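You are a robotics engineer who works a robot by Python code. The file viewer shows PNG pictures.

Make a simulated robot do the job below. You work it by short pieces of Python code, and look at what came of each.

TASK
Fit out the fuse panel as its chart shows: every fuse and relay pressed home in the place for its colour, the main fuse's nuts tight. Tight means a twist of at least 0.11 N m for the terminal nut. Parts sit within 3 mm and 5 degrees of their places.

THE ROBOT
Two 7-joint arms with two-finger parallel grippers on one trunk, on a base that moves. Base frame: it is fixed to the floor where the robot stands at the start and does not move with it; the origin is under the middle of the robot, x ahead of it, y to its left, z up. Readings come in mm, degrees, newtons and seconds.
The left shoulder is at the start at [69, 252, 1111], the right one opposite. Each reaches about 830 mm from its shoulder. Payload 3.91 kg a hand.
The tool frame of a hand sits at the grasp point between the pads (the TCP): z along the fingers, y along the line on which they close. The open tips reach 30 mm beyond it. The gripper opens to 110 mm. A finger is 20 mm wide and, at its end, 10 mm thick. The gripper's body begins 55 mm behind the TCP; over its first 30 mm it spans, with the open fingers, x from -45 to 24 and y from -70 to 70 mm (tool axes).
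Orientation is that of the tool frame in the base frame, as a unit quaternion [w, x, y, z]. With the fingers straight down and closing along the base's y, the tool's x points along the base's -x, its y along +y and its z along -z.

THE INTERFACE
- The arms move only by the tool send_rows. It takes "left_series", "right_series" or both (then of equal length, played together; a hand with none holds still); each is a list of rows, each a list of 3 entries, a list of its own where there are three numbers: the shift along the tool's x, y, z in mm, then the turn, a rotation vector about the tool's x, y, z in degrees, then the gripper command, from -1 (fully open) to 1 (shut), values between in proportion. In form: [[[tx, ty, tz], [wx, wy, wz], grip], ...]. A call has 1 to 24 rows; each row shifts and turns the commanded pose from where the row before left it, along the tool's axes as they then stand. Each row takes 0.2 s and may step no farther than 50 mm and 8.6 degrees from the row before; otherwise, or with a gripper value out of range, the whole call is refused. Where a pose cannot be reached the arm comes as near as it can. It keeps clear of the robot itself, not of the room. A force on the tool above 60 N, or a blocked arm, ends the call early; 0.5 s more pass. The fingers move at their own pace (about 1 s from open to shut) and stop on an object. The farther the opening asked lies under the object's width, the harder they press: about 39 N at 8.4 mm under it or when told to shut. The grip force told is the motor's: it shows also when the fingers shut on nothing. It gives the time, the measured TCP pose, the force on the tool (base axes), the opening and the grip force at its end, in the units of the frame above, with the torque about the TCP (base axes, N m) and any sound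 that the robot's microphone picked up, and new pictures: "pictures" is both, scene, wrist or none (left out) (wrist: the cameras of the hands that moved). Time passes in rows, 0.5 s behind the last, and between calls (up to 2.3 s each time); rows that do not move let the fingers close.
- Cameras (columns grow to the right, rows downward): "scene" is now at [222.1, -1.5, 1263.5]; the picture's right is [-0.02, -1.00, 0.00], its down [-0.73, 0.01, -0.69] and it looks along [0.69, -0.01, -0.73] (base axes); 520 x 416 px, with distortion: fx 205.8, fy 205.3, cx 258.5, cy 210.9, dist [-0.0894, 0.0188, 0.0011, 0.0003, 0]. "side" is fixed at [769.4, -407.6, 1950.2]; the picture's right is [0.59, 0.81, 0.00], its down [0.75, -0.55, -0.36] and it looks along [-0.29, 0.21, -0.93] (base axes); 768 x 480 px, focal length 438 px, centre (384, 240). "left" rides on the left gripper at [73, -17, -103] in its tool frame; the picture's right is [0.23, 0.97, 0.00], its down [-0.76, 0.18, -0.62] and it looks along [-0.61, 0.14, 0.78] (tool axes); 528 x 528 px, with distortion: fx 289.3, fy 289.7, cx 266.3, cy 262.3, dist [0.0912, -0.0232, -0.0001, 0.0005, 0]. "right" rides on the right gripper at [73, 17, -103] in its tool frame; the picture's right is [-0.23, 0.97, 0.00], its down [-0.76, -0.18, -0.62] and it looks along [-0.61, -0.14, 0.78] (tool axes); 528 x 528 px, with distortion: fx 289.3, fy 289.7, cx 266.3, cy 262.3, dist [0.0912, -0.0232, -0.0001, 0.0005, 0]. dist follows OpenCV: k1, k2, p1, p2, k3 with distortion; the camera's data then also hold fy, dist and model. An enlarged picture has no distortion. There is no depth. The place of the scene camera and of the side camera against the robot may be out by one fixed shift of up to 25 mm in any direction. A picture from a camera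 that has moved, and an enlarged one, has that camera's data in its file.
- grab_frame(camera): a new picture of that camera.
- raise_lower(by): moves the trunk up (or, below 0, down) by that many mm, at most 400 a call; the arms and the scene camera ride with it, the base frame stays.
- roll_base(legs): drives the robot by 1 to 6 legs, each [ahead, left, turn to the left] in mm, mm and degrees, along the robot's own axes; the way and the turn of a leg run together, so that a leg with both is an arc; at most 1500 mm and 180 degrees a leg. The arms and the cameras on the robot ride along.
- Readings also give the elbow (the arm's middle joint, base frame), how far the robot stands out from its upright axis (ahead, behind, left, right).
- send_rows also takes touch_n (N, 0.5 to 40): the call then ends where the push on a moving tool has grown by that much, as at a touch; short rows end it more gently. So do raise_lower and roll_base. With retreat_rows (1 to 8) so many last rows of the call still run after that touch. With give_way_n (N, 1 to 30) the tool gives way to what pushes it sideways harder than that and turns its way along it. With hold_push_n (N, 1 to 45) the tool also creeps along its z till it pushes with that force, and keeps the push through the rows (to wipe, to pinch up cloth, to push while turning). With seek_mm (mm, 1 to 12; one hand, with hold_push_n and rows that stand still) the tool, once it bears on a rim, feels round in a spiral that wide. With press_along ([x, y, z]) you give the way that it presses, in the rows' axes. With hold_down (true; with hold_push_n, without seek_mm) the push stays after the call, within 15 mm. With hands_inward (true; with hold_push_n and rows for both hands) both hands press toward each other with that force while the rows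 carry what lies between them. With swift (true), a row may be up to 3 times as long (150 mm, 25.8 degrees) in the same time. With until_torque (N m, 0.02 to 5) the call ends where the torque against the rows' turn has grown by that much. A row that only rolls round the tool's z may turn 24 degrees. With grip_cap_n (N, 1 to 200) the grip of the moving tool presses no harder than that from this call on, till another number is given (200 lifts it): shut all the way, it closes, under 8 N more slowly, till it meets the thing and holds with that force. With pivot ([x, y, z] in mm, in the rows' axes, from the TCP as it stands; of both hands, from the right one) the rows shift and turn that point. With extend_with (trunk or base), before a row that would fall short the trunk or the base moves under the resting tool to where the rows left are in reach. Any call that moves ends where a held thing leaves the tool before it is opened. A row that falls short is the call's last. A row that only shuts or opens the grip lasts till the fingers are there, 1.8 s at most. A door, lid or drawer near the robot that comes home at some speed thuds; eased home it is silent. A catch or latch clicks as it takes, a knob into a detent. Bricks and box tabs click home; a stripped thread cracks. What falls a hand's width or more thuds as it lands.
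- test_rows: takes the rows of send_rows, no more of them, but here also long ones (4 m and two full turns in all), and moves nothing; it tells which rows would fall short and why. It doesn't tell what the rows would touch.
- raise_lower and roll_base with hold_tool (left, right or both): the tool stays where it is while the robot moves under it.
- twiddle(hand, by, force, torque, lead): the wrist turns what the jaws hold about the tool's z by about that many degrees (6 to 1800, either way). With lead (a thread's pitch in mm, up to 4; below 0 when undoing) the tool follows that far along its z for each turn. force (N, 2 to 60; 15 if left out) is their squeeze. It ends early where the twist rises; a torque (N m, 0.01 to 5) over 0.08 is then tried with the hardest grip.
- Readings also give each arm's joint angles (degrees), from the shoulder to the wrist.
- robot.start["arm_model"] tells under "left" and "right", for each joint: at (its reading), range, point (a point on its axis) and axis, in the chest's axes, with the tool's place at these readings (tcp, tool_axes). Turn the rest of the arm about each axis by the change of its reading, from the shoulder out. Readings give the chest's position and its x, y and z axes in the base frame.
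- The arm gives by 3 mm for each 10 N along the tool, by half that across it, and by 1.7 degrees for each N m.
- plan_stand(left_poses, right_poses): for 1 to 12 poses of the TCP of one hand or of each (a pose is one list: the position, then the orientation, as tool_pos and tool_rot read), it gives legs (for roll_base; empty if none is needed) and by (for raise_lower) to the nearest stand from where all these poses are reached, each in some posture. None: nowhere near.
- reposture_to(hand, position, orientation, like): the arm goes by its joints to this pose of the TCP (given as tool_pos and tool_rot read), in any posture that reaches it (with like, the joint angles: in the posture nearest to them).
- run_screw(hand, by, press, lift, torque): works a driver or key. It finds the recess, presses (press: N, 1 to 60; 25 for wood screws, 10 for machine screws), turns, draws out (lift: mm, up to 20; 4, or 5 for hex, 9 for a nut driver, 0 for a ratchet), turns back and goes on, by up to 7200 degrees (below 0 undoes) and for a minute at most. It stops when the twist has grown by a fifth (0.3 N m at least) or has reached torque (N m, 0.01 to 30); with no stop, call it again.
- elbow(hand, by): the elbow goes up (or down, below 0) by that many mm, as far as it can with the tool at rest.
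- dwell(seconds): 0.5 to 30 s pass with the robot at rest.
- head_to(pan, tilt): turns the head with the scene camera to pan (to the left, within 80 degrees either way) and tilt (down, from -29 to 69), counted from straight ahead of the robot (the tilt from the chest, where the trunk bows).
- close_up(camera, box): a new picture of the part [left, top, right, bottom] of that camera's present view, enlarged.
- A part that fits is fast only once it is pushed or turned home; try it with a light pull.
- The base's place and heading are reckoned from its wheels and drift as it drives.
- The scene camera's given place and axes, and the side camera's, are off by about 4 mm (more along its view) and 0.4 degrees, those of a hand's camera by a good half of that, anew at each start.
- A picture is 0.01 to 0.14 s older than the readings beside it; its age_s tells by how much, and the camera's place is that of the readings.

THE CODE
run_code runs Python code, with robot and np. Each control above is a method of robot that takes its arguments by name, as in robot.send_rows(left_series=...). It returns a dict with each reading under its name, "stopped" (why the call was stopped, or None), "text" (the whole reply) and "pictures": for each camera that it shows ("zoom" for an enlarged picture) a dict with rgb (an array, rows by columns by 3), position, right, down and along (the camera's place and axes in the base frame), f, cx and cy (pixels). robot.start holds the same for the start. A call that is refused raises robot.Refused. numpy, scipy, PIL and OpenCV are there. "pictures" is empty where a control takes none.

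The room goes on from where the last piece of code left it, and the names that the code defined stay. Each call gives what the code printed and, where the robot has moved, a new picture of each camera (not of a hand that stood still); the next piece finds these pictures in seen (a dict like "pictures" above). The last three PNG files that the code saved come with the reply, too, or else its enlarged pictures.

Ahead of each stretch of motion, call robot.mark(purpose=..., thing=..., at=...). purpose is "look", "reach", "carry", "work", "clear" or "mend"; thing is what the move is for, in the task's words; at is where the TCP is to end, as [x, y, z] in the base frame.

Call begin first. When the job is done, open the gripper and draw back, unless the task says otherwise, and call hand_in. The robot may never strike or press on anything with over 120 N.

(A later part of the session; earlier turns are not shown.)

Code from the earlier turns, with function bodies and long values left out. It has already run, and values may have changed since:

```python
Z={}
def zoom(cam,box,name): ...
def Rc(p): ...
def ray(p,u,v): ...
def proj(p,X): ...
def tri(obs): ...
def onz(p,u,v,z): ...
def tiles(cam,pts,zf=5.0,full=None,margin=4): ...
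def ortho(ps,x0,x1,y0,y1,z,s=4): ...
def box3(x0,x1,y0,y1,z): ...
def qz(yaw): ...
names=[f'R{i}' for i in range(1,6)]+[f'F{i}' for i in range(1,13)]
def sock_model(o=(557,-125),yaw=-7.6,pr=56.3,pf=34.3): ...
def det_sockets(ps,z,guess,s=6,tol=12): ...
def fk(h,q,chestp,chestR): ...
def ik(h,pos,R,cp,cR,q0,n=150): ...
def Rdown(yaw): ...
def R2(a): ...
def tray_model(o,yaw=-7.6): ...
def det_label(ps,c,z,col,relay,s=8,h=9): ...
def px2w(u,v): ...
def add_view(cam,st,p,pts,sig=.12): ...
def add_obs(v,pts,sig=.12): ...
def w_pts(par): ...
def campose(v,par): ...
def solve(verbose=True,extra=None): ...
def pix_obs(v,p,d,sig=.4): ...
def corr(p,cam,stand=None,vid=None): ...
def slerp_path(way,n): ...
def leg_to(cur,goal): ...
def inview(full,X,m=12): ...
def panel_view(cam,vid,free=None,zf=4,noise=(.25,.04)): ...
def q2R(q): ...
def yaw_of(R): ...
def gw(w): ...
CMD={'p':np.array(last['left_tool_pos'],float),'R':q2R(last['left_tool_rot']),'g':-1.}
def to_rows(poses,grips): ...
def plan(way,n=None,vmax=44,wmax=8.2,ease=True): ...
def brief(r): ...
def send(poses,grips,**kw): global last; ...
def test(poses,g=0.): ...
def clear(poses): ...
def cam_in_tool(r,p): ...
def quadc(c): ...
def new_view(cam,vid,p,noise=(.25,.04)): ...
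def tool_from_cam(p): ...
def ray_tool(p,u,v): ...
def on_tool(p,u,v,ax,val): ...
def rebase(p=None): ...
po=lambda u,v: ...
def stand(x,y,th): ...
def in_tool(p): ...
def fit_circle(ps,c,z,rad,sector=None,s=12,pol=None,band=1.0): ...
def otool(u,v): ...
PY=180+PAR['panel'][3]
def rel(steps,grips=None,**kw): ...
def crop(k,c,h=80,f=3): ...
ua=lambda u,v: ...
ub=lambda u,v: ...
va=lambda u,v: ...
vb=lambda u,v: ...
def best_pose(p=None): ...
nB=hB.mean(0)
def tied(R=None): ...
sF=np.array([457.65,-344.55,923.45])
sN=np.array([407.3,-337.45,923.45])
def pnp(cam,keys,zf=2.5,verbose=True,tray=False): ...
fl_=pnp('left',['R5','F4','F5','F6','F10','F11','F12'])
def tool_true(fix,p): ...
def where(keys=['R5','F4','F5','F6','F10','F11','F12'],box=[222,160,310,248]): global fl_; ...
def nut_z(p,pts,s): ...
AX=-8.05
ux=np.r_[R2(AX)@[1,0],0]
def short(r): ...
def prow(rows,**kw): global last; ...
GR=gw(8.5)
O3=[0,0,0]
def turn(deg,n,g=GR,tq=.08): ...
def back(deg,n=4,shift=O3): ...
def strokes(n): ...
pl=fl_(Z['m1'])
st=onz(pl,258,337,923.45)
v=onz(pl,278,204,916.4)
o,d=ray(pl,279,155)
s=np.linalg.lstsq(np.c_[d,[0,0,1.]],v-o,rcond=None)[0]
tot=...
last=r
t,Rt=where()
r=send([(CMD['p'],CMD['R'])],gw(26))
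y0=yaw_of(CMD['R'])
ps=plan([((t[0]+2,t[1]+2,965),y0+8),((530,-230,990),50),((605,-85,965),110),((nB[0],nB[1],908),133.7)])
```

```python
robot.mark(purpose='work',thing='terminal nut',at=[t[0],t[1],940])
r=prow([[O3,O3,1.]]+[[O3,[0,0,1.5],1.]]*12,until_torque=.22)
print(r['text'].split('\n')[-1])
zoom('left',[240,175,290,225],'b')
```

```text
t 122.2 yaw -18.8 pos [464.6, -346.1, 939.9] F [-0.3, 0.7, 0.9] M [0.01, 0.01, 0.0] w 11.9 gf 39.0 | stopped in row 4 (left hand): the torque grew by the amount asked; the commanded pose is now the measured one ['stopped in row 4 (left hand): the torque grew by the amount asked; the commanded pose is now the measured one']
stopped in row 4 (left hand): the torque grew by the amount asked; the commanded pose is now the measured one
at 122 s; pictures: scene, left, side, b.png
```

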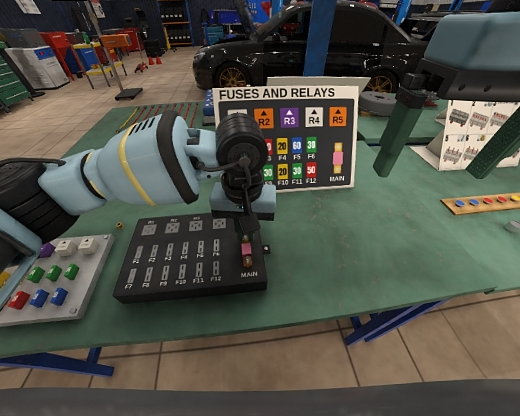

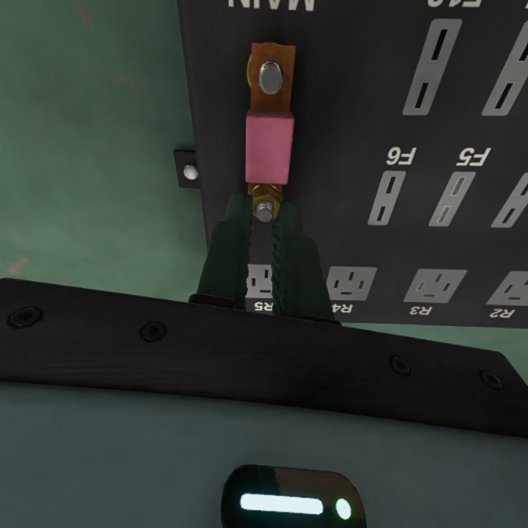

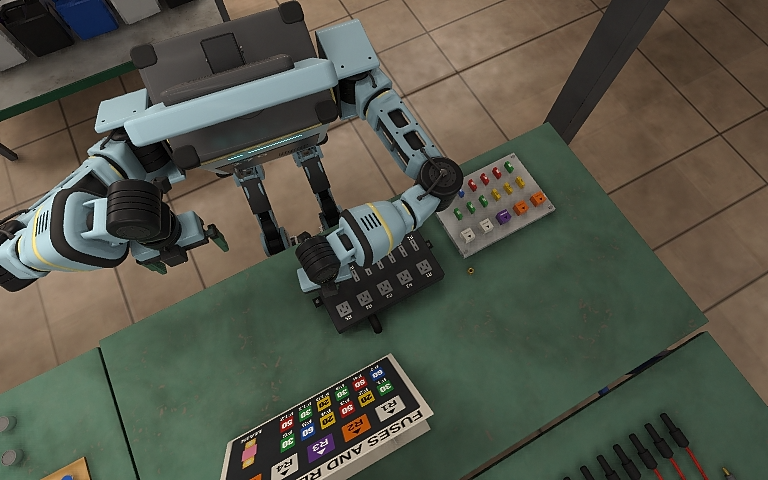

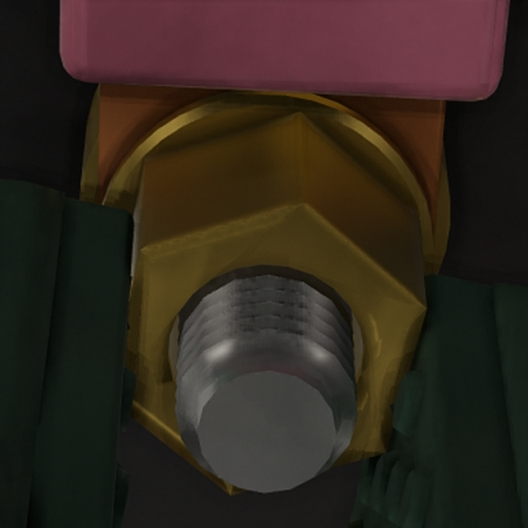

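```python
t,Rt=where(); CMD.update(p=t.copy(),R=Rt@np.diag([1,-1,-1.]))
robot.mark(purpose='clear',thing='terminal nut',at=[t[0],t[1],965])
r=send([(CMD['p'],CMD['R'])],gw(26))
y0=yaw_of(CMD['R'])
robot.mark(purpose='reach',thing='terminal nut',at=[nB[0],nB[1],887])
ps=plan([((t[0]+2,t[1]+1,963),y0+5),((530,-230,985),50),((612,-75,958),110),((nB[0],nB[1],906),133.7)]); print(len(ps))
r=send(ps,gw(26))
print(best_pose()[2])
zoom('left',[215,140,315,240],'m1'); zoom('scene',[228,222,268,272],'cs'); zoom('right',[444,108,488,152],'rs')
```

```text
left pnp [ 0.6  -0.88  0.55 -0.02 -0.02 -0.08] {'F5': 0.01, 'F6': 0.0, 'F12': 0.01}
true tcp [ 464.65 -347.06  940.32] tilt [0.0, -0.004] yaw 341.18
t 122.8 stopped None | pos [ 464.6 -346.1  939.9] cmd [ 464.65 -347.06  940.32] yaw -18.8 z [-0.001, 0.004] F [0.3, -0.3, -0.1] M [-0.01, 0.02, -0.01] w 25.9 gf 0.1
   >> left joints allow a turn about the tool's z of: [60.0, -280.0]
21
t 127.4 stopped None | pos [628.5 -27.5 906.6] cmd [627.46 -28.42 906.  ] yaw 133.5 z [0.004, -0.002] F [0.6, 0.1, -0.6] M [-0.03, -0.01, -0.01] w 25.9 gf 0.0
   >> left joints allow a turn about the tool's z of: [170.0, -170.0]
[[625.01 -27.31 906.11]
 [628.5  -27.5  906.6 ]
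 [626.98 -27.2  906.07]]
at 127 s; pictures: scene, left, side, m1.png, cs.png, rs.png
```

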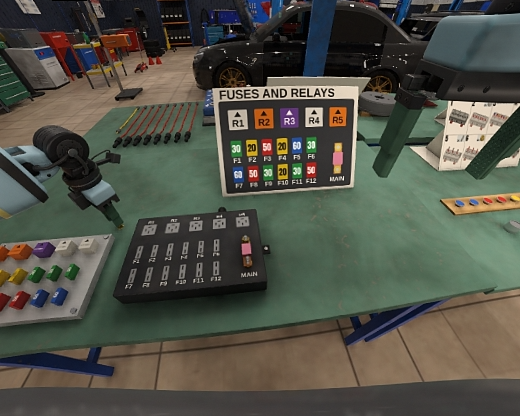

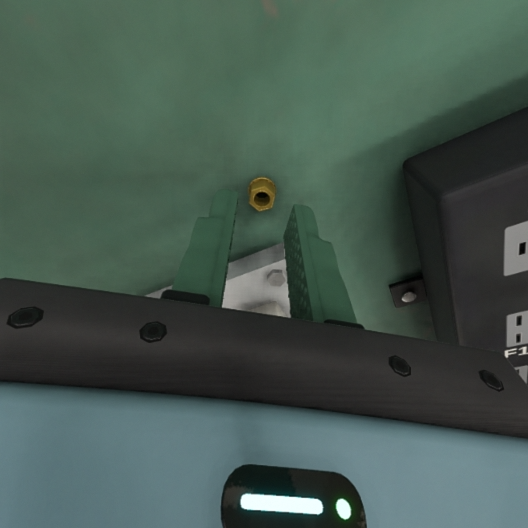

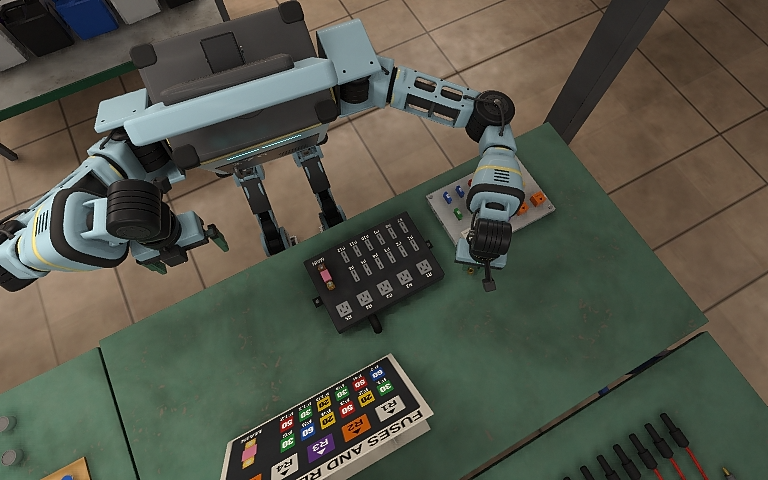

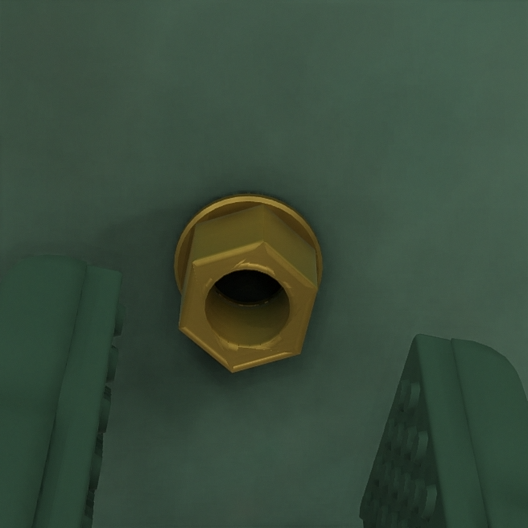

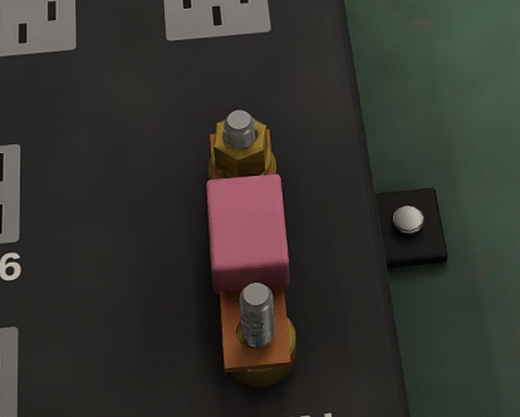

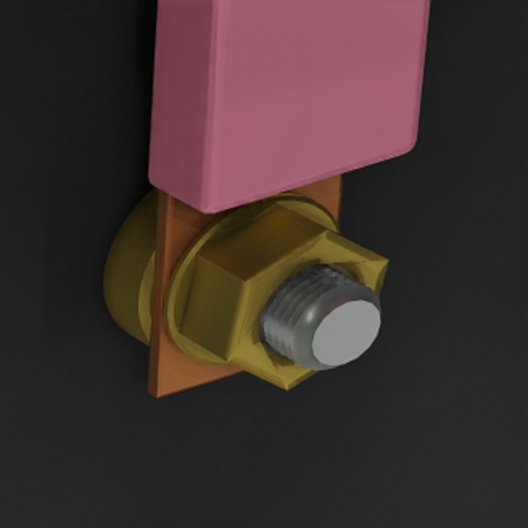

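```python
pt=in_tool(Z['m1']); hx=[(264,240),(317,286),(301,353),(233,373),(179,328),(194,260)]
h=np.array([onz(pt,*u,-44.7) for u in hx]); c=h.mean(0); d=h-c; da=np.mean((np.degrees(np.arctan2(d[:,1],d[:,0]))+30)%60-30); print(c,np.linalg.norm(d,axis=1).mean(),da)
t,R,al=best_pose(); CMD.update(p=t,R=R); yb=yaw_of(R)+da
tg=t+tied()@[c[0],c[1],-19.3]; print(tg,yb)
ps=plan([((tg[0],tg[1],tg[2]+9),yb),(tg,yb)],n=4)
r=send(ps+[ps[-1]],[gw(25),gw(23),gw(22),gw(22),1.],touch_n=8)
zoom('left',[222,160,310,248],'m1')
```

```text
[  1.78   0.5  -44.7 ] 7.546676190196721 0.2726697980015344
[628.48 -28.28 886.96] 133.83071171147043
t 129.1 stopped None | pos [629.4 -28.6 886.2] cmd [628.48 -28.28 886.96] yaw 134.1 z [-0.004, 0.002] F [-0.5, 0.1, 0.3] M [-0.02, 0.03, -0.01] w 12.1 gf 39.7
   >> left joints allow a turn about the tool's z of: [170.0, -170.0]
at 129 s; pictures: scene, left, side, m1.png
```

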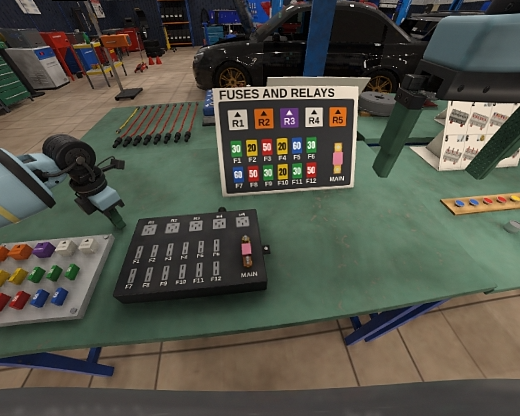

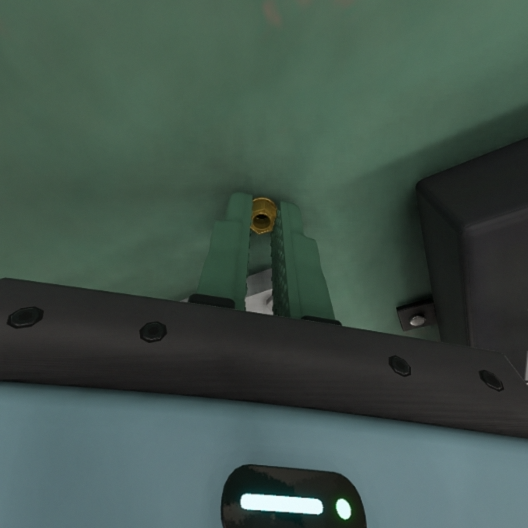

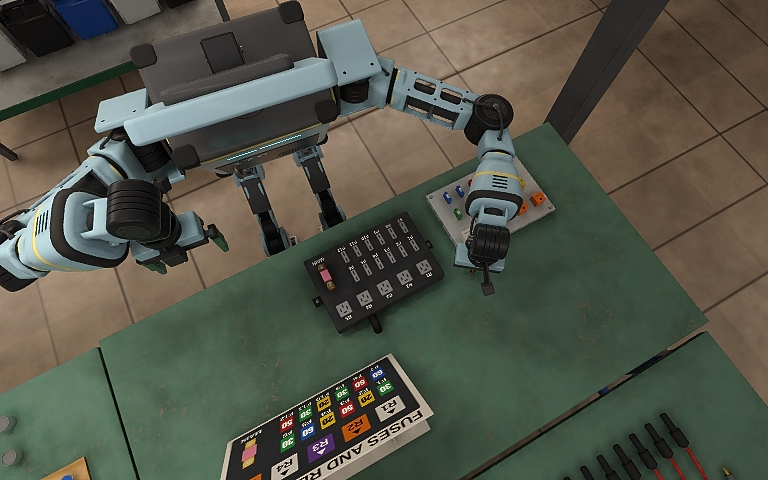

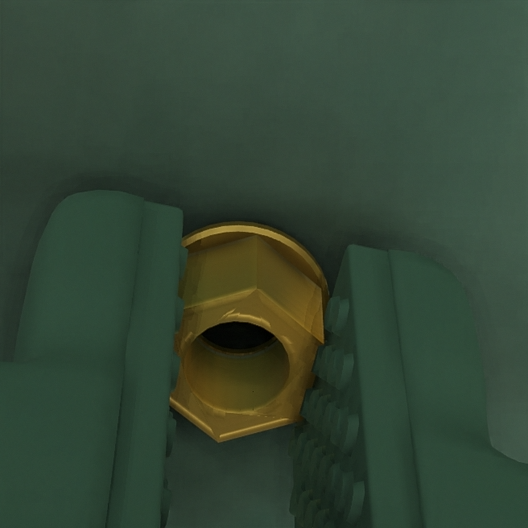

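```python
pt=in_tool(Z['m1']); hxv=[(257,287),(219,442)]
noff=np.mean([onz(pt,*u,-24.8) for u in hxv],0); print(noff)
t,R,al=best_pose(); CMD.update(p=t,R=R)
tg=sN-tied(Rdown(PY))@[noff[0],noff[1],0]
robot.mark(purpose='carry',thing='terminal nut',at=[tg[0],tg[1],946.5])
ps=plan([((t[0]-2,t[1]-1,918),135),((575,-95,962),146),((440,-285,978),167),((tg[0],tg[1],963),PY)]); print(len(ps))
r=send(ps,1.)
t,Rt=where(['F4','F5','F6','F10','F11','F12','F9']); 
zoom('scene',[230,238,270,278],'cs'); zoom('right',[440,55,500,115],'rs')
print(t+Rt@noff-sN)
```

```text
[ -0.47   0.05 -24.8 ]
12
t 132.0 stopped None | pos [ 408.  -337.8  962.8] cmd [ 407.76 -337.57  963.  ] yaw 171.7 z [-0.002, -0.002] F [0.3, 0.4, -0.3] M [-0.02, -0.03, -0.01] w 12.1 gf 39.3
   >> left joints allow a turn about the tool's z of: [270.0, -70.0]
left pnp [ 0.06 -0.61  0.27 -0.01  0.    0.  ] {'F11': 0.01, 'F12': 0.01}
true tcp [ 406.87 -338.53  963.59] tilt [0.0014, 0.0008] yaw 171.64
[-0.92 -0.98 15.34]
at 132 s; pictures: scene, left, side, m1.png, cs.png, rs.png
```

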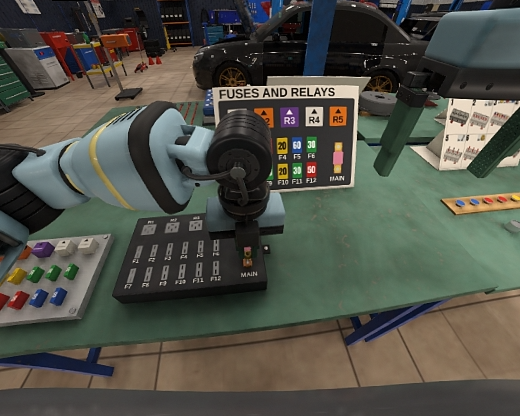

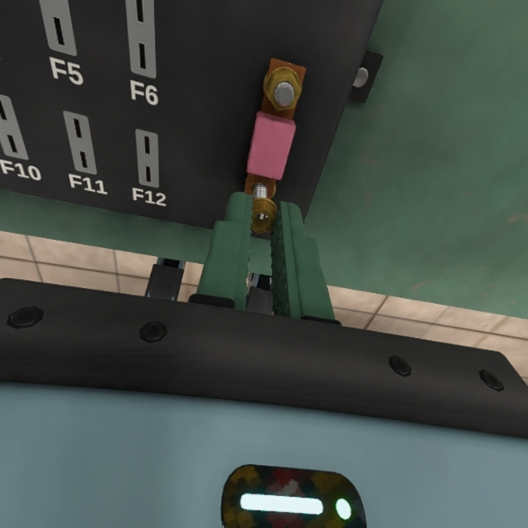

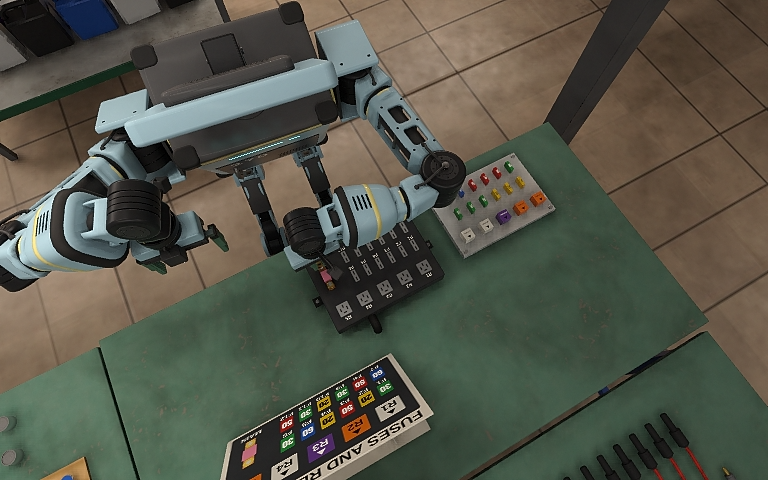

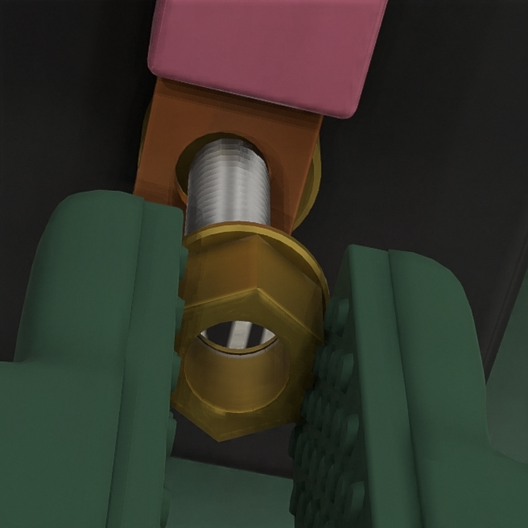

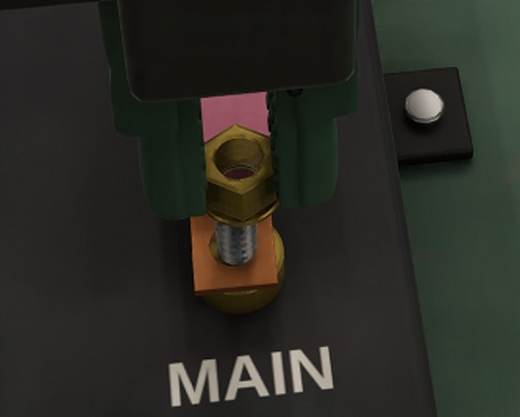

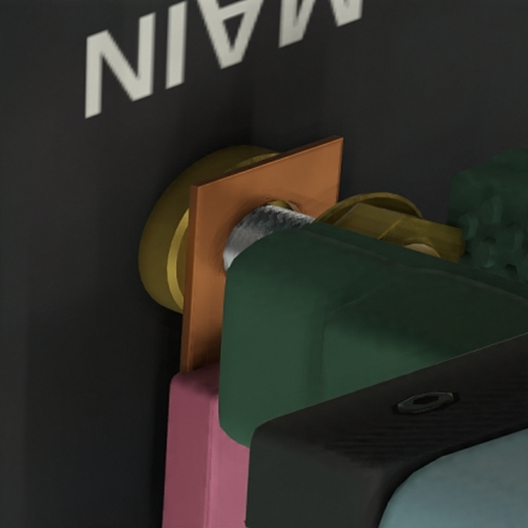

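```python
fs_=pnp('scene',[k for k in names if k not in('R4','R5')],4,False)
ul=proj(pt,[noff])[0]
X,e=tri([(fl_(Z['m1']),*ul),(fs_(Z['cs']),239,156.5)]); print(X,e,X-sN,'in tool',Rt.T@(X-t))
d=(X-sN+t+Rt@noff-sN)/2; noff=Rt.T@(X-t)
if np.abs(X-(t+Rt@np.array([-.47,.05,-24.8]))).max()<1.2:
    CMD.update(p=t.copy())
    dz=X[2]-921.3
    r=rel([(-d[0],-d[1],-z) for z in [1,2.5,4,5.5,7.5,10,13,dz-2,dz-1,dz,dz+1,dz+2,dz+3]],touch_n=3)
    t,Rt=where(['F4','F5','F6','F10','F11','F12','F9']); print(t+Rt@noff-sN)
    zoom('scene',[230,238,270,278],'cs')
```

```text
[ 406.43 -338.55  938.89] [0.12 0.12] [-0.87 -1.1  15.44] in tool [ -0.4   -0.06 -24.7 ]
t 134.7 stopped stopped in row 11 (left hand): the force on the tool changed by as much as was asked; the commanded pose now lies on the row's line, as far along as the tool got | pos [ 409.6 -336.6  946.2] cmd [ 409.6 -336.6  946.2] yaw 171.6 z [-0.002, -0.002] F [-0.8, -3.3, 0.5] M [-0.12, -0.01, 0.0] w 12.0 gf 38.6
   >> left joints allow a turn about the tool's z of: [270.0, -70.0]
   >> stopped in row 11 (left hand): the force on the tool changed by as much as was asked; the commanded pose now lies on the row's line, as far along as the tool got
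left pnp [ 0.09  0.15  0.43  0.01  0.   -0.03] {'F11': 0.01, 'F12': 0.01}
true tcp [ 407.84 -337.42  946.77] tilt [0.003, 0.0027] yaw 171.52
[ 0.06 -0.04 -1.38]
at 135 s; pictures: scene, left, side, m1.png, cs.png
```

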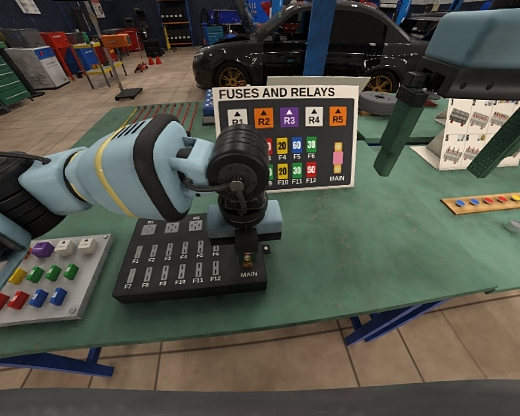

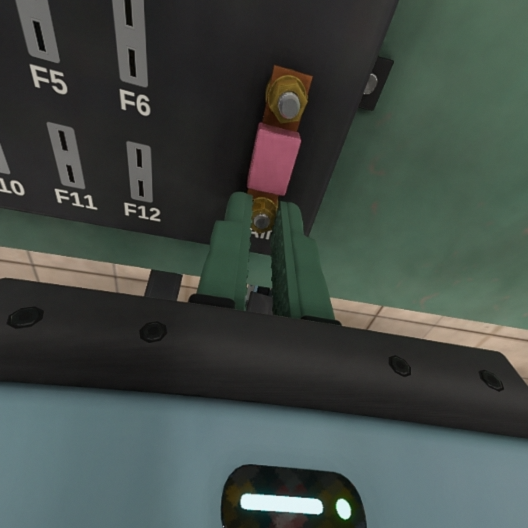

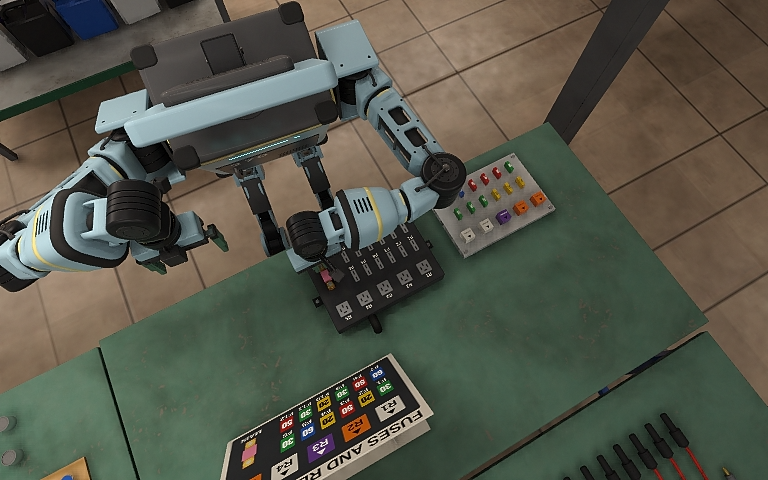

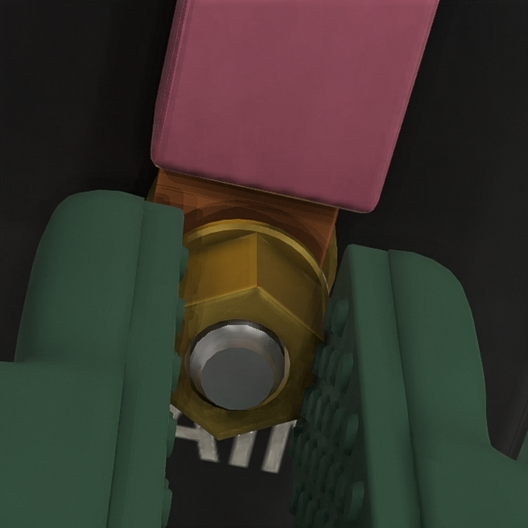

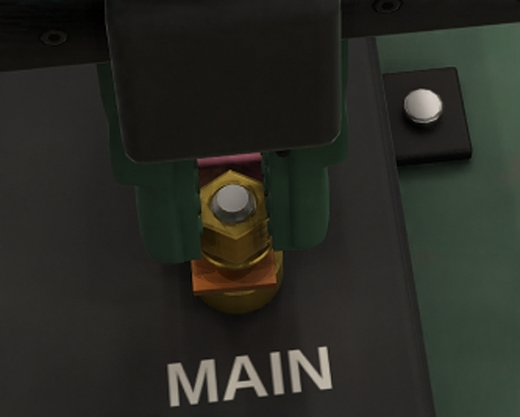

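```python
for rows in ([[O3,[0,0,-20],GR]]*3+[[O3,[0,0,20],GR]]*15, [[O3,[0,0,20],GR]]*12):
    try: print(robot.test_rows(left_series=rows)['text'])
    except Exception as e: print(e)
print(last['left_joint angles'],last['left_elbow'])
```

```text
every row is in reach
every row is in reach
[116.3, 18.2, -83.6, 110.0, -90.1, 95.9, 97.7] [464.4, -33.6, 1103.2]
at 135 s; pictures: scene, side
```

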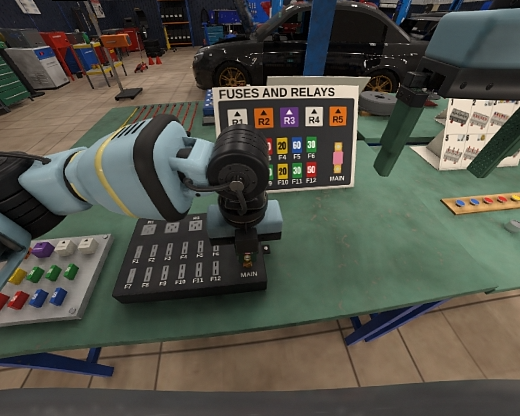

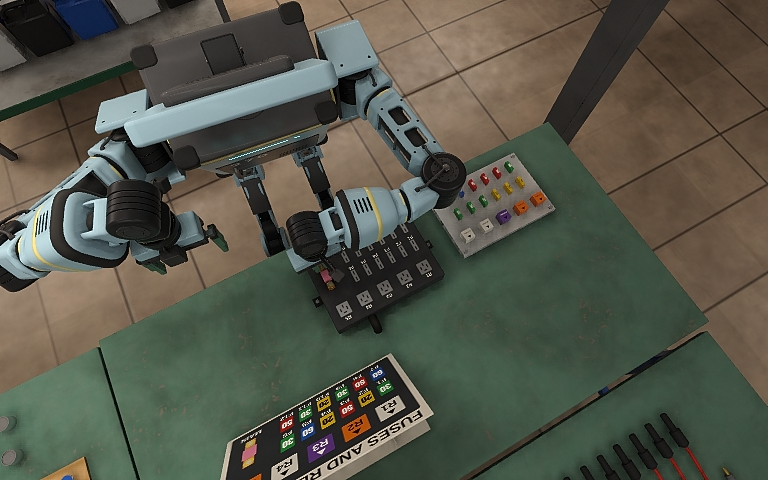

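```python
robot.mark(purpose='work',thing='terminal nut',at=[sN[0],sN[1],947])
Rtool=Rt@np.diag([1,-1,-1.]); PIV=np.array([0,0,26.]); GO=gw(20.5)
sh=(Rtool.T@np.array([-.55,-.5,.5])).tolist()
r=prow([[O3,O3,GO],[sh,O3,GO]]+[[O3,[0,0,-20],GO]]*3)
r=turn(300,15,tq=.1)
t,Rt=where(['F4','F5','F6','F10','F11','F12','F9','R5','R4']); print('stud in tool',Rt.T@(np.r_[sN[:2],920]-t))
zoom('scene',[230,238,270,278],'cs')
```

```text
t 136.4 yaw -128.2 pos [407.7, -336.0, 947.3] F [0.6, 0.2, 0.8] M [0.01, 0.01, -0.01] w 19.8 gf 0.1 | None []
  t 140.2 yaw -68.4 pos [408.1, -335.7, 946.2] F [-3.4, -1.4, 0.4] M [-0.07, 0.08, 0.02] w 12.4 gf 17.0 | None []
left pnp [-0.67 -1.1   0.54  0.    0.08 -0.01] {'F5': 0.03, 'F6': 0.03, 'F12': 0.03, 'R5': 0.01, 'R4': 0.04}
true tcp [ 407.37 -337.39  946.53] tilt [0.0069, 0.0014] yaw 291.64
stud in tool [ -0.06  -0.09 -26.53]
at 140 s; pictures: scene, left, side, m1.png, cs.png
```

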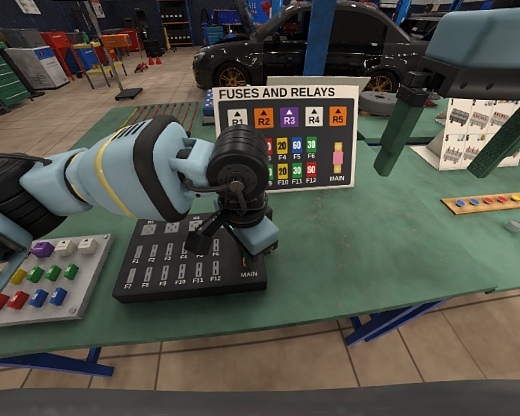

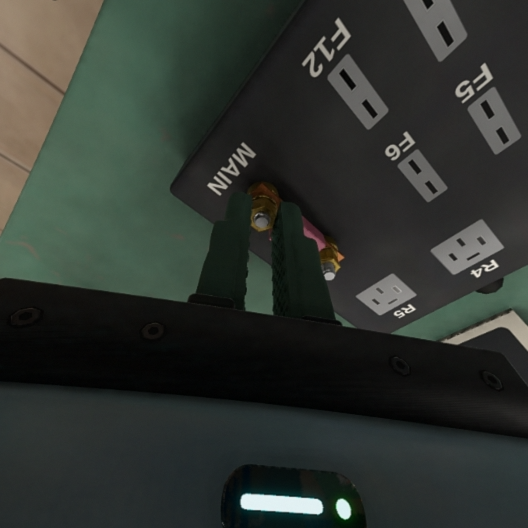

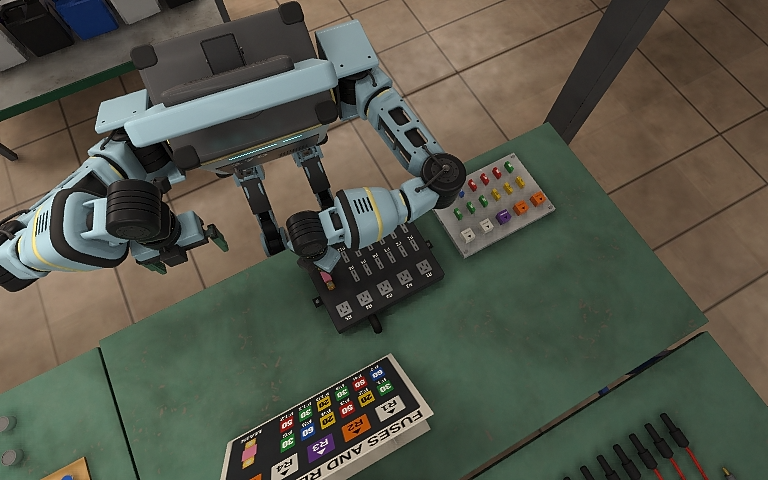

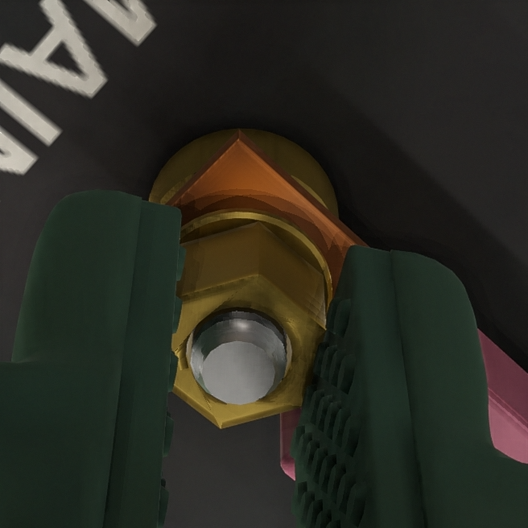

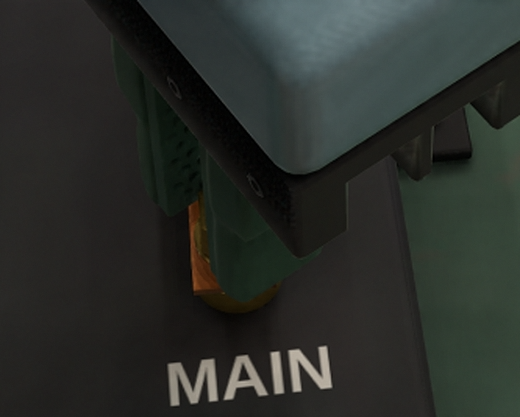

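```python
pl=fl_(Z['m1']); st=onz(pl,239,372,923.45); nz=nut_z(pl,[(258,274),(221,430)],st); print(st-sN,nz)
if nz[0]<921.0:
    Rtool=Rt@np.diag([1,-1,-1.]); sh=(Rtool.T@np.array([-.45,-.2,0])).tolist()
    for i in range(2):
        r=prow([[O3,O3,GO]]+([[sh,O3,GO]] if i==0 else [])+[[O3,[0,0,-300/13],GO]]*13)
        r=turn(300,15,tq=.1)
        if r['stopped']: break
    t,Rt=where(['F4','F5','F6','F10','F11','F12','F9','R5','R4']); print('stud in tool',Rt.T@(np.r_[sN[:2],920]-t))
    zoom('m1'and'left',[222,160,310,248],'m1')
```

```text
[-0.15  0.11  0.  ] (np.float64(920.6386570768775), array([-0.04, -0.03]), np.float64(7.544568078231112), np.float64(0.430369383296771))
  t 143.9 yaw -127.9 pos [408.0, -335.6, 947.5] F [-0.3, -1.2, 0.0] M [0.02, -0.01, -0.01] w 20.4 gf 0.1 | None []
  t 147.7 yaw -68.5 pos [407.4, -335.9, 945.0] F [-1.9, 1.0, 0.5] M [0.02, 0.1, 0.01] w 12.4 gf 18.7 | None []
  t 151.2 yaw -128.2 pos [407.5, -335.4, 947.6] F [1.2, 0.5, 1.3] M [0.02, -0.01, -0.03] w 20.1 gf 0.1 | None []
  t 155.1 yaw -68.2 pos [409.1, -336.8, 947.7] F [-2.2, -1.1, 2.6] M [-0.03, 0.08, -0.02] w 7.4 gf 0.6 | None []
left pnp [ 0.48 -1.71  0.78  0.02  0.05  0.02] {'F5': 0.04, 'F6': 0.04, 'F12': 0.03, 'R5': 0.01, 'R4': 0.05}
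true tcp [ 407.49 -337.89  948.82] tilt [0.0045, 0.0021] yaw 291.76
stud in tool [  0.49  -0.13 -28.82]
at 155 s; pictures: scene, left, side, m1.png
```

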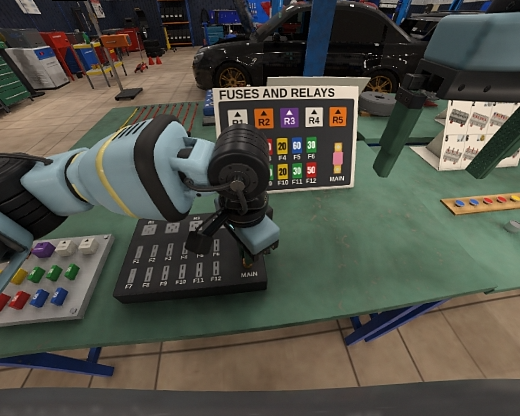

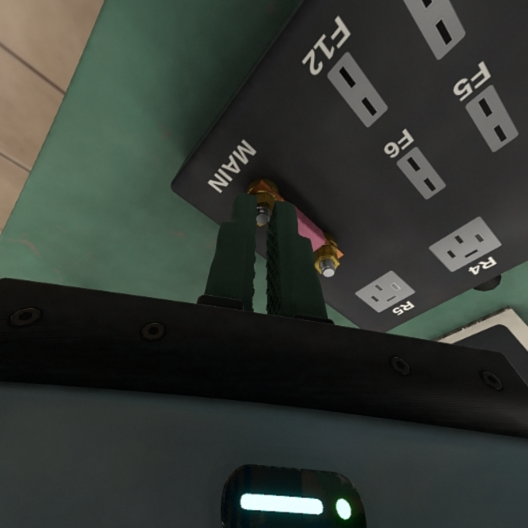

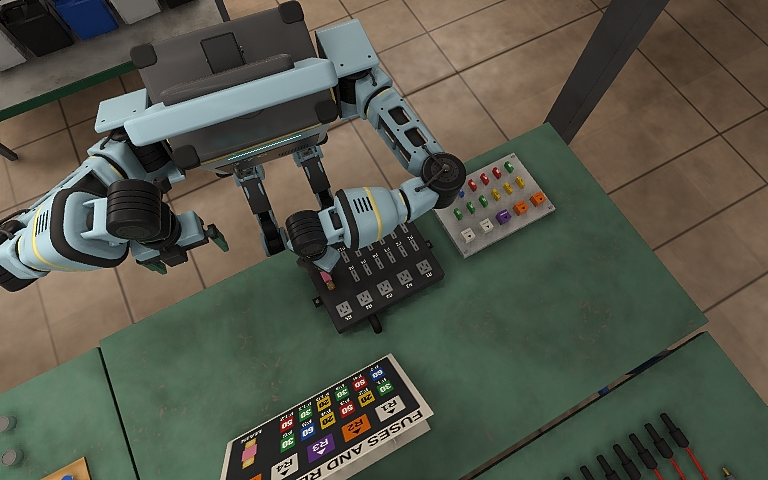

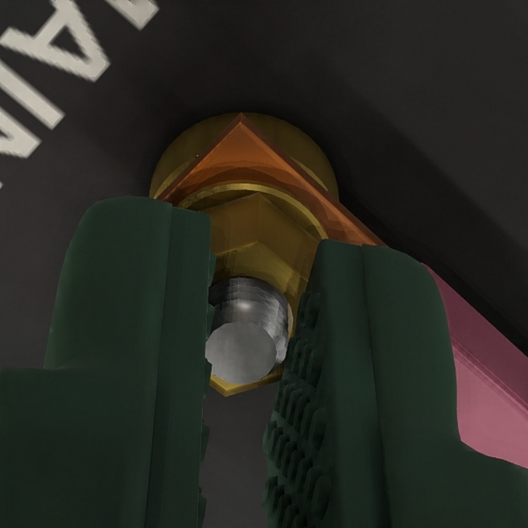

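```python
pl=fl_(Z['m1']); st=onz(pl,239.5,351,923.45); nz=nut_z(pl,[(259,242),(226,396)],st); print(st-sN,nz)
Rtool=Rt@np.diag([1,-1,-1.]); sh=(Rtool.T@np.array([-.15,0,-1.2])).tolist()
robot.mark(purpose='work',thing='terminal nut',at=[sN[0],sN[1],946.5])
r=prow([[O3,O3,GO],[sh,O3,GO]]+[[O3,[0,0,-300/13],GO]]*13)
t,Rt=where(['F4','F5','F6','F10','F11','F12','F9','R5','R4']); print('stud in tool',Rt.T@(np.r_[sN[:2],920]-t))
zoom('left',[222,160,310,248],'m1'); zoom('right',[440,55,500,115],'rs')
```

```text
[-0.32  0.12  0.  ] (np.float64(918.509295276161), array([0.12, 0.08]), np.float64(7.483423280910797), np.float64(1.5774905601196565))
  t 158.8 yaw -128.0 pos [407.6, -335.9, 945.5] F [-0.5, 0.1, 1.0] M [0.01, 0.01, 0.02] w 20.8 gf 0.0 | None []
left pnp [ 0.69 -0.07 -0.1  -0.   -0.02  0.  ] {'F12': 0.0}
true tcp [ 406.52 -337.28  946.19] tilt [-0.002, 0.0051] yaw 231.99
stud in tool [  0.42  -0.59 -26.19]
at 159 s; pictures: scene, left, side, m1.png, rs.png
```

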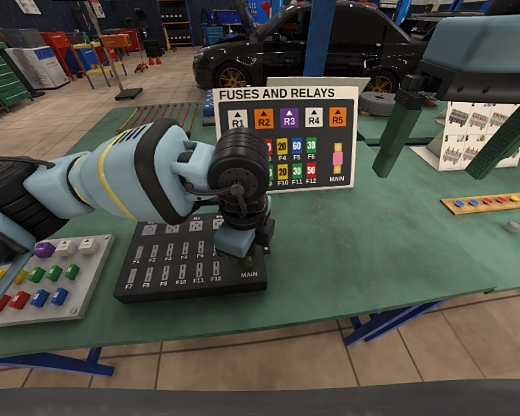

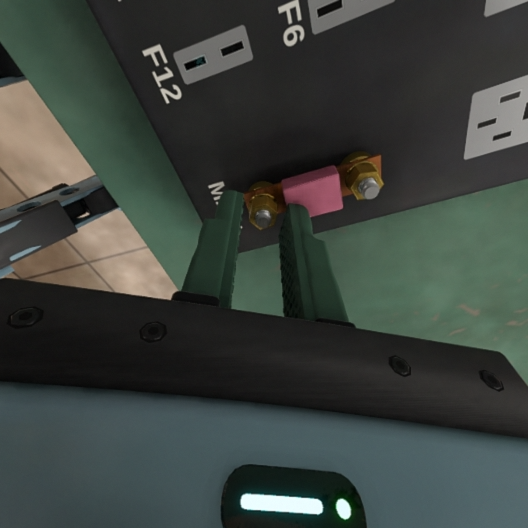

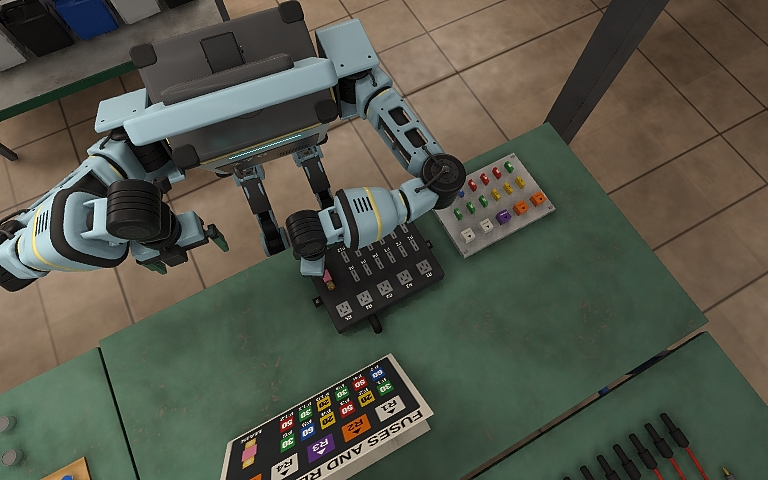

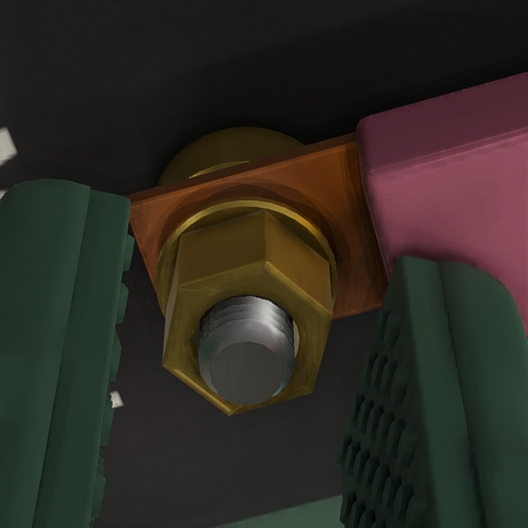

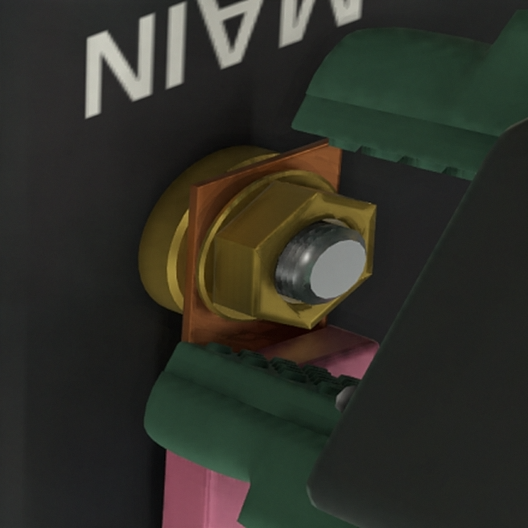

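```python
r=turn(240,13,tq=.1)
r=prow([[O3,O3,gw(19.5)]])
KN=['F4','F5','F6','F10','F11','F12','F9','R5','R4']
t,Rt=where(KN); print('stud in tool',Rt.T@(np.r_[sN[:2],920]-t))
zoom('left',[222,160,310,248],'a')
CMD.update(p=t.copy(),R=Rt@np.diag([1,-1,-1.]))
tg=np.r_[(sN-6.8*ux)[:2],940.7]
r=send([(np.r_[tg[:2],945],Rdown(AX)),(tg,Rdown(AX))],gw(19.5),touch_n=5)
t,Rt=where(KN); print('stud in tool',Rt.T@(np.r_[sN[:2],914]-t))
zoom('left',[222,175,310,263],'m1'); zoom('right',[440,55,500,115],'rs')
```

```text
t 162.2 yaw -8.1 pos [409.2, -335.8, 945.8] F [-1.2, 0.5, -0.4] M [0.01, -0.02, -0.02] w 12.4 gf 18.4 | None []
  t 162.8 yaw -8.1 pos [409.2, -335.8, 945.9] F [0.2, 0.6, 0.5] M [-0.02, 0.01, -0.02] w 19.3 gf 0.0 | None []
left pnp [-0.17  0.23  0.17  0.02  0.05  0.02] {'F4': 0.04, 'F5': 0.03, 'F10': 0.04, 'F11': 0.05, 'F12': 0.02}
true tcp [ 407.79 -337.38  946.24] tilt [-0.0025, 0.0039] yaw 351.89
stud in tool [  0.56   0.04 -26.24]
t 163.8 stopped None | pos [ 401.1 -334.8  941. ] cmd [ 400.57 -336.5   940.7 ] yaw -8.1 z [-0.006, -0.002] F [-0.2, -0.3, 0.2] M [-0.01, -0.03, 0.02] w 19.3 gf 0.1
   >> left joints allow a turn about the tool's z of: [90.0, -250.0]
left pnp [-0.14 -1.85  0.37 -0.08  0.09  0.05] {'F4': 0.03, 'F5': 0.03, 'F10': 0.01, 'F11': 0.04, 'F12': 0.05}
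true tcp [ 401.   -335.66  940.36] tilt [0.0056, 0.0002] yaw 351.92
stud in tool [ -6.64   0.86 -26.32]
at 164 s; pictures: scene, left, side, a.png, m1.png, rs.png
```

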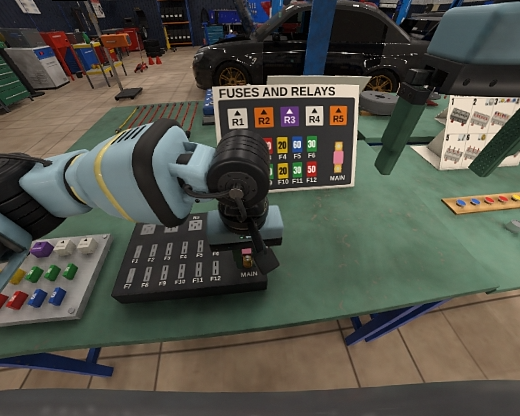

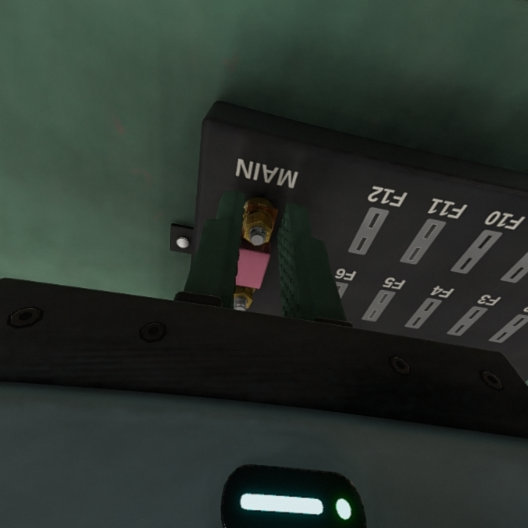

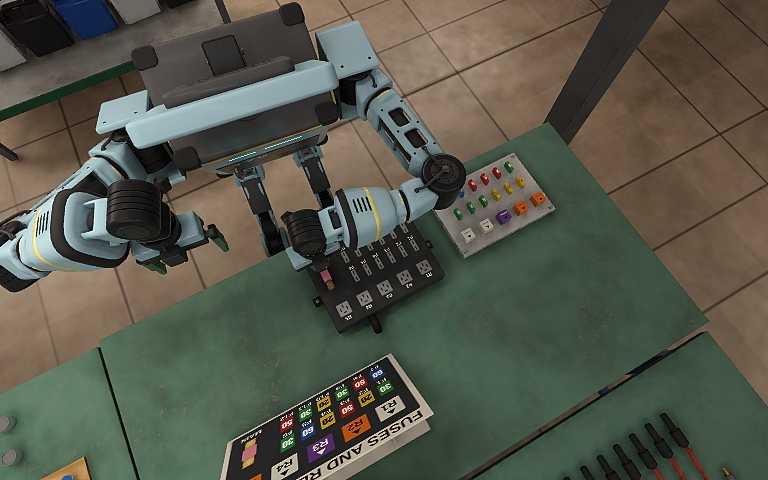

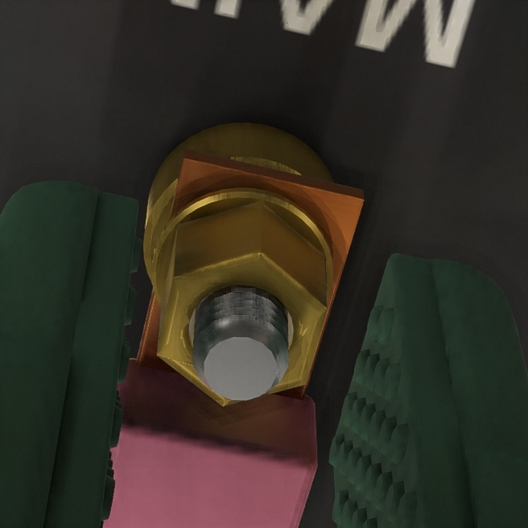

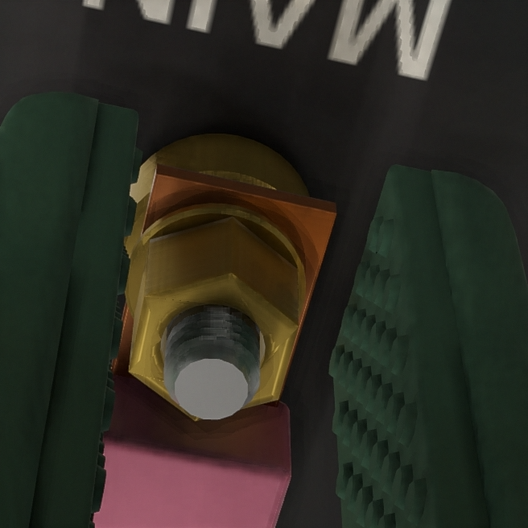

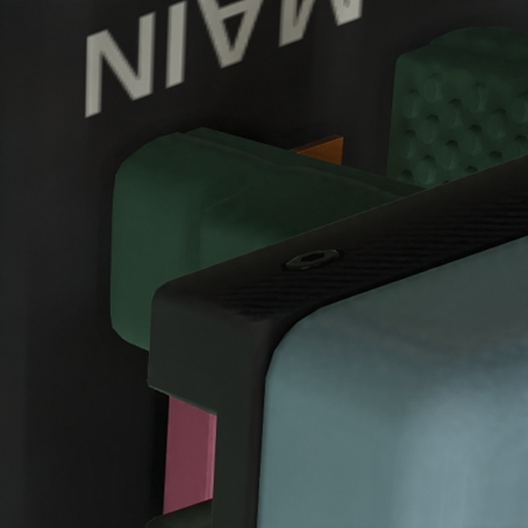

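```python
PIV=np.array([-6.65,-.05,26.]); GO=gw(19.5)
r=prow([[[0,-.75,0],O3,GR],[O3,O3,GR]]+[[O3,[0,0,10],GR]]*3,until_torque=.08)
if not r['stopped']: print(strokes(10))
t,Rt=where(KN); print('stud in tool',Rt.T@(np.r_[sN[:2],914]-t))
zoom('left',[222,175,310,263],'m1'); zoom('scene',[230,238,270,278],'cs')
```

```text
t 165.4 yaw -38.0 pos [401.7, -331.5, 939.7] F [1.9, 2.3, 0.6] M [0.0, 0.02, 0.03] w 12.2 gf 19.1 | None []
  t 167.1 yaw 22.3 pos [402.1, -338.8, 940.1] F [-0.1, -0.5, -0.4] M [-0.01, -0.01, -0.02] w 19.2 gf 0.1 | None []
  t 168.7 yaw -37.9 pos [402.3, -331.8, 940.0] F [-0.9, 3.6, -0.2] M [0.02, 0.07, 0.02] w 12.3 gf 19.4 | None []
  t 170.3 yaw 22.0 pos [401.0, -338.8, 940.3] F [-0.2, -0.9, 0.0] M [0.01, -0.02, 0.0] w 18.9 gf 0.1 | None []
  t 172.0 yaw -38.1 pos [401.6, -331.9, 940.9] F [-1.4, 3.7, 1.6] M [0.06, 0.09, -0.01] w 12.2 gf 18.2 | None []
  t 174.1 yaw 22.4 pos [401.0, -339.9, 940.5] F [0.6, -0.7, 0.6] M [-0.02, 0.0, 0.02] w 19.3 gf 0.0 | None []
  t 175.8 yaw -37.9 pos [402.4, -330.8, 939.6] F [0.6, 0.7, 0.4] M [0.02, 0.03, 0.04] w 12.2 gf 19.1 | None []
  t 177.4 yaw 22.3 pos [400.5, -339.7, 940.3] F [-0.3, -1.4, 0.2] M [0.0, -0.01, 0.01] w 19.3 gf 0.0 | None []
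  t 179.1 yaw -38.3 pos [402.4, -331.3, 939.9] F [-1.6, 1.8, 0.2] M [0.06, 0.07, 0.02] w 12.2 gf 18.9 | None []
  t 181.2 yaw 22.3 pos [400.0, -339.4, 939.3] F [-0.3, -0.4, -0.3] M [0.03, -0.04, 0.0] w 19.2 gf 0.1 | None []
  t 182.8 yaw -9.6 pos [401.1, -335.8, 940.3] F [0.5, 0.6, 0.9] M [0.0, -0.05, -0.04] w 12.4 gf 19.4 | stopped in row 5 (left hand): the torque grew by the amount asked; the commanded pose is now the measured one ['stopped in row 5 (left hand): the torque grew by the amount asked; the commanded pose is now the measured one']
4.5
left pnp [ 0.01 -0.19 -0.79 -0.03  0.05 -0.  ] {'F4': 0.01, 'F5': 0.01, 'F10': 0.02, 'F11': 0.04, 'F12': 0.02}
true tcp [ 400.72 -336.31  940.41] tilt [0.0015, -0.0024] yaw 350.41
stud in tool [ -6.73   0.09 -26.4 ]
at 183 s; pictures: scene, left, side, m1.png, cs.png
```

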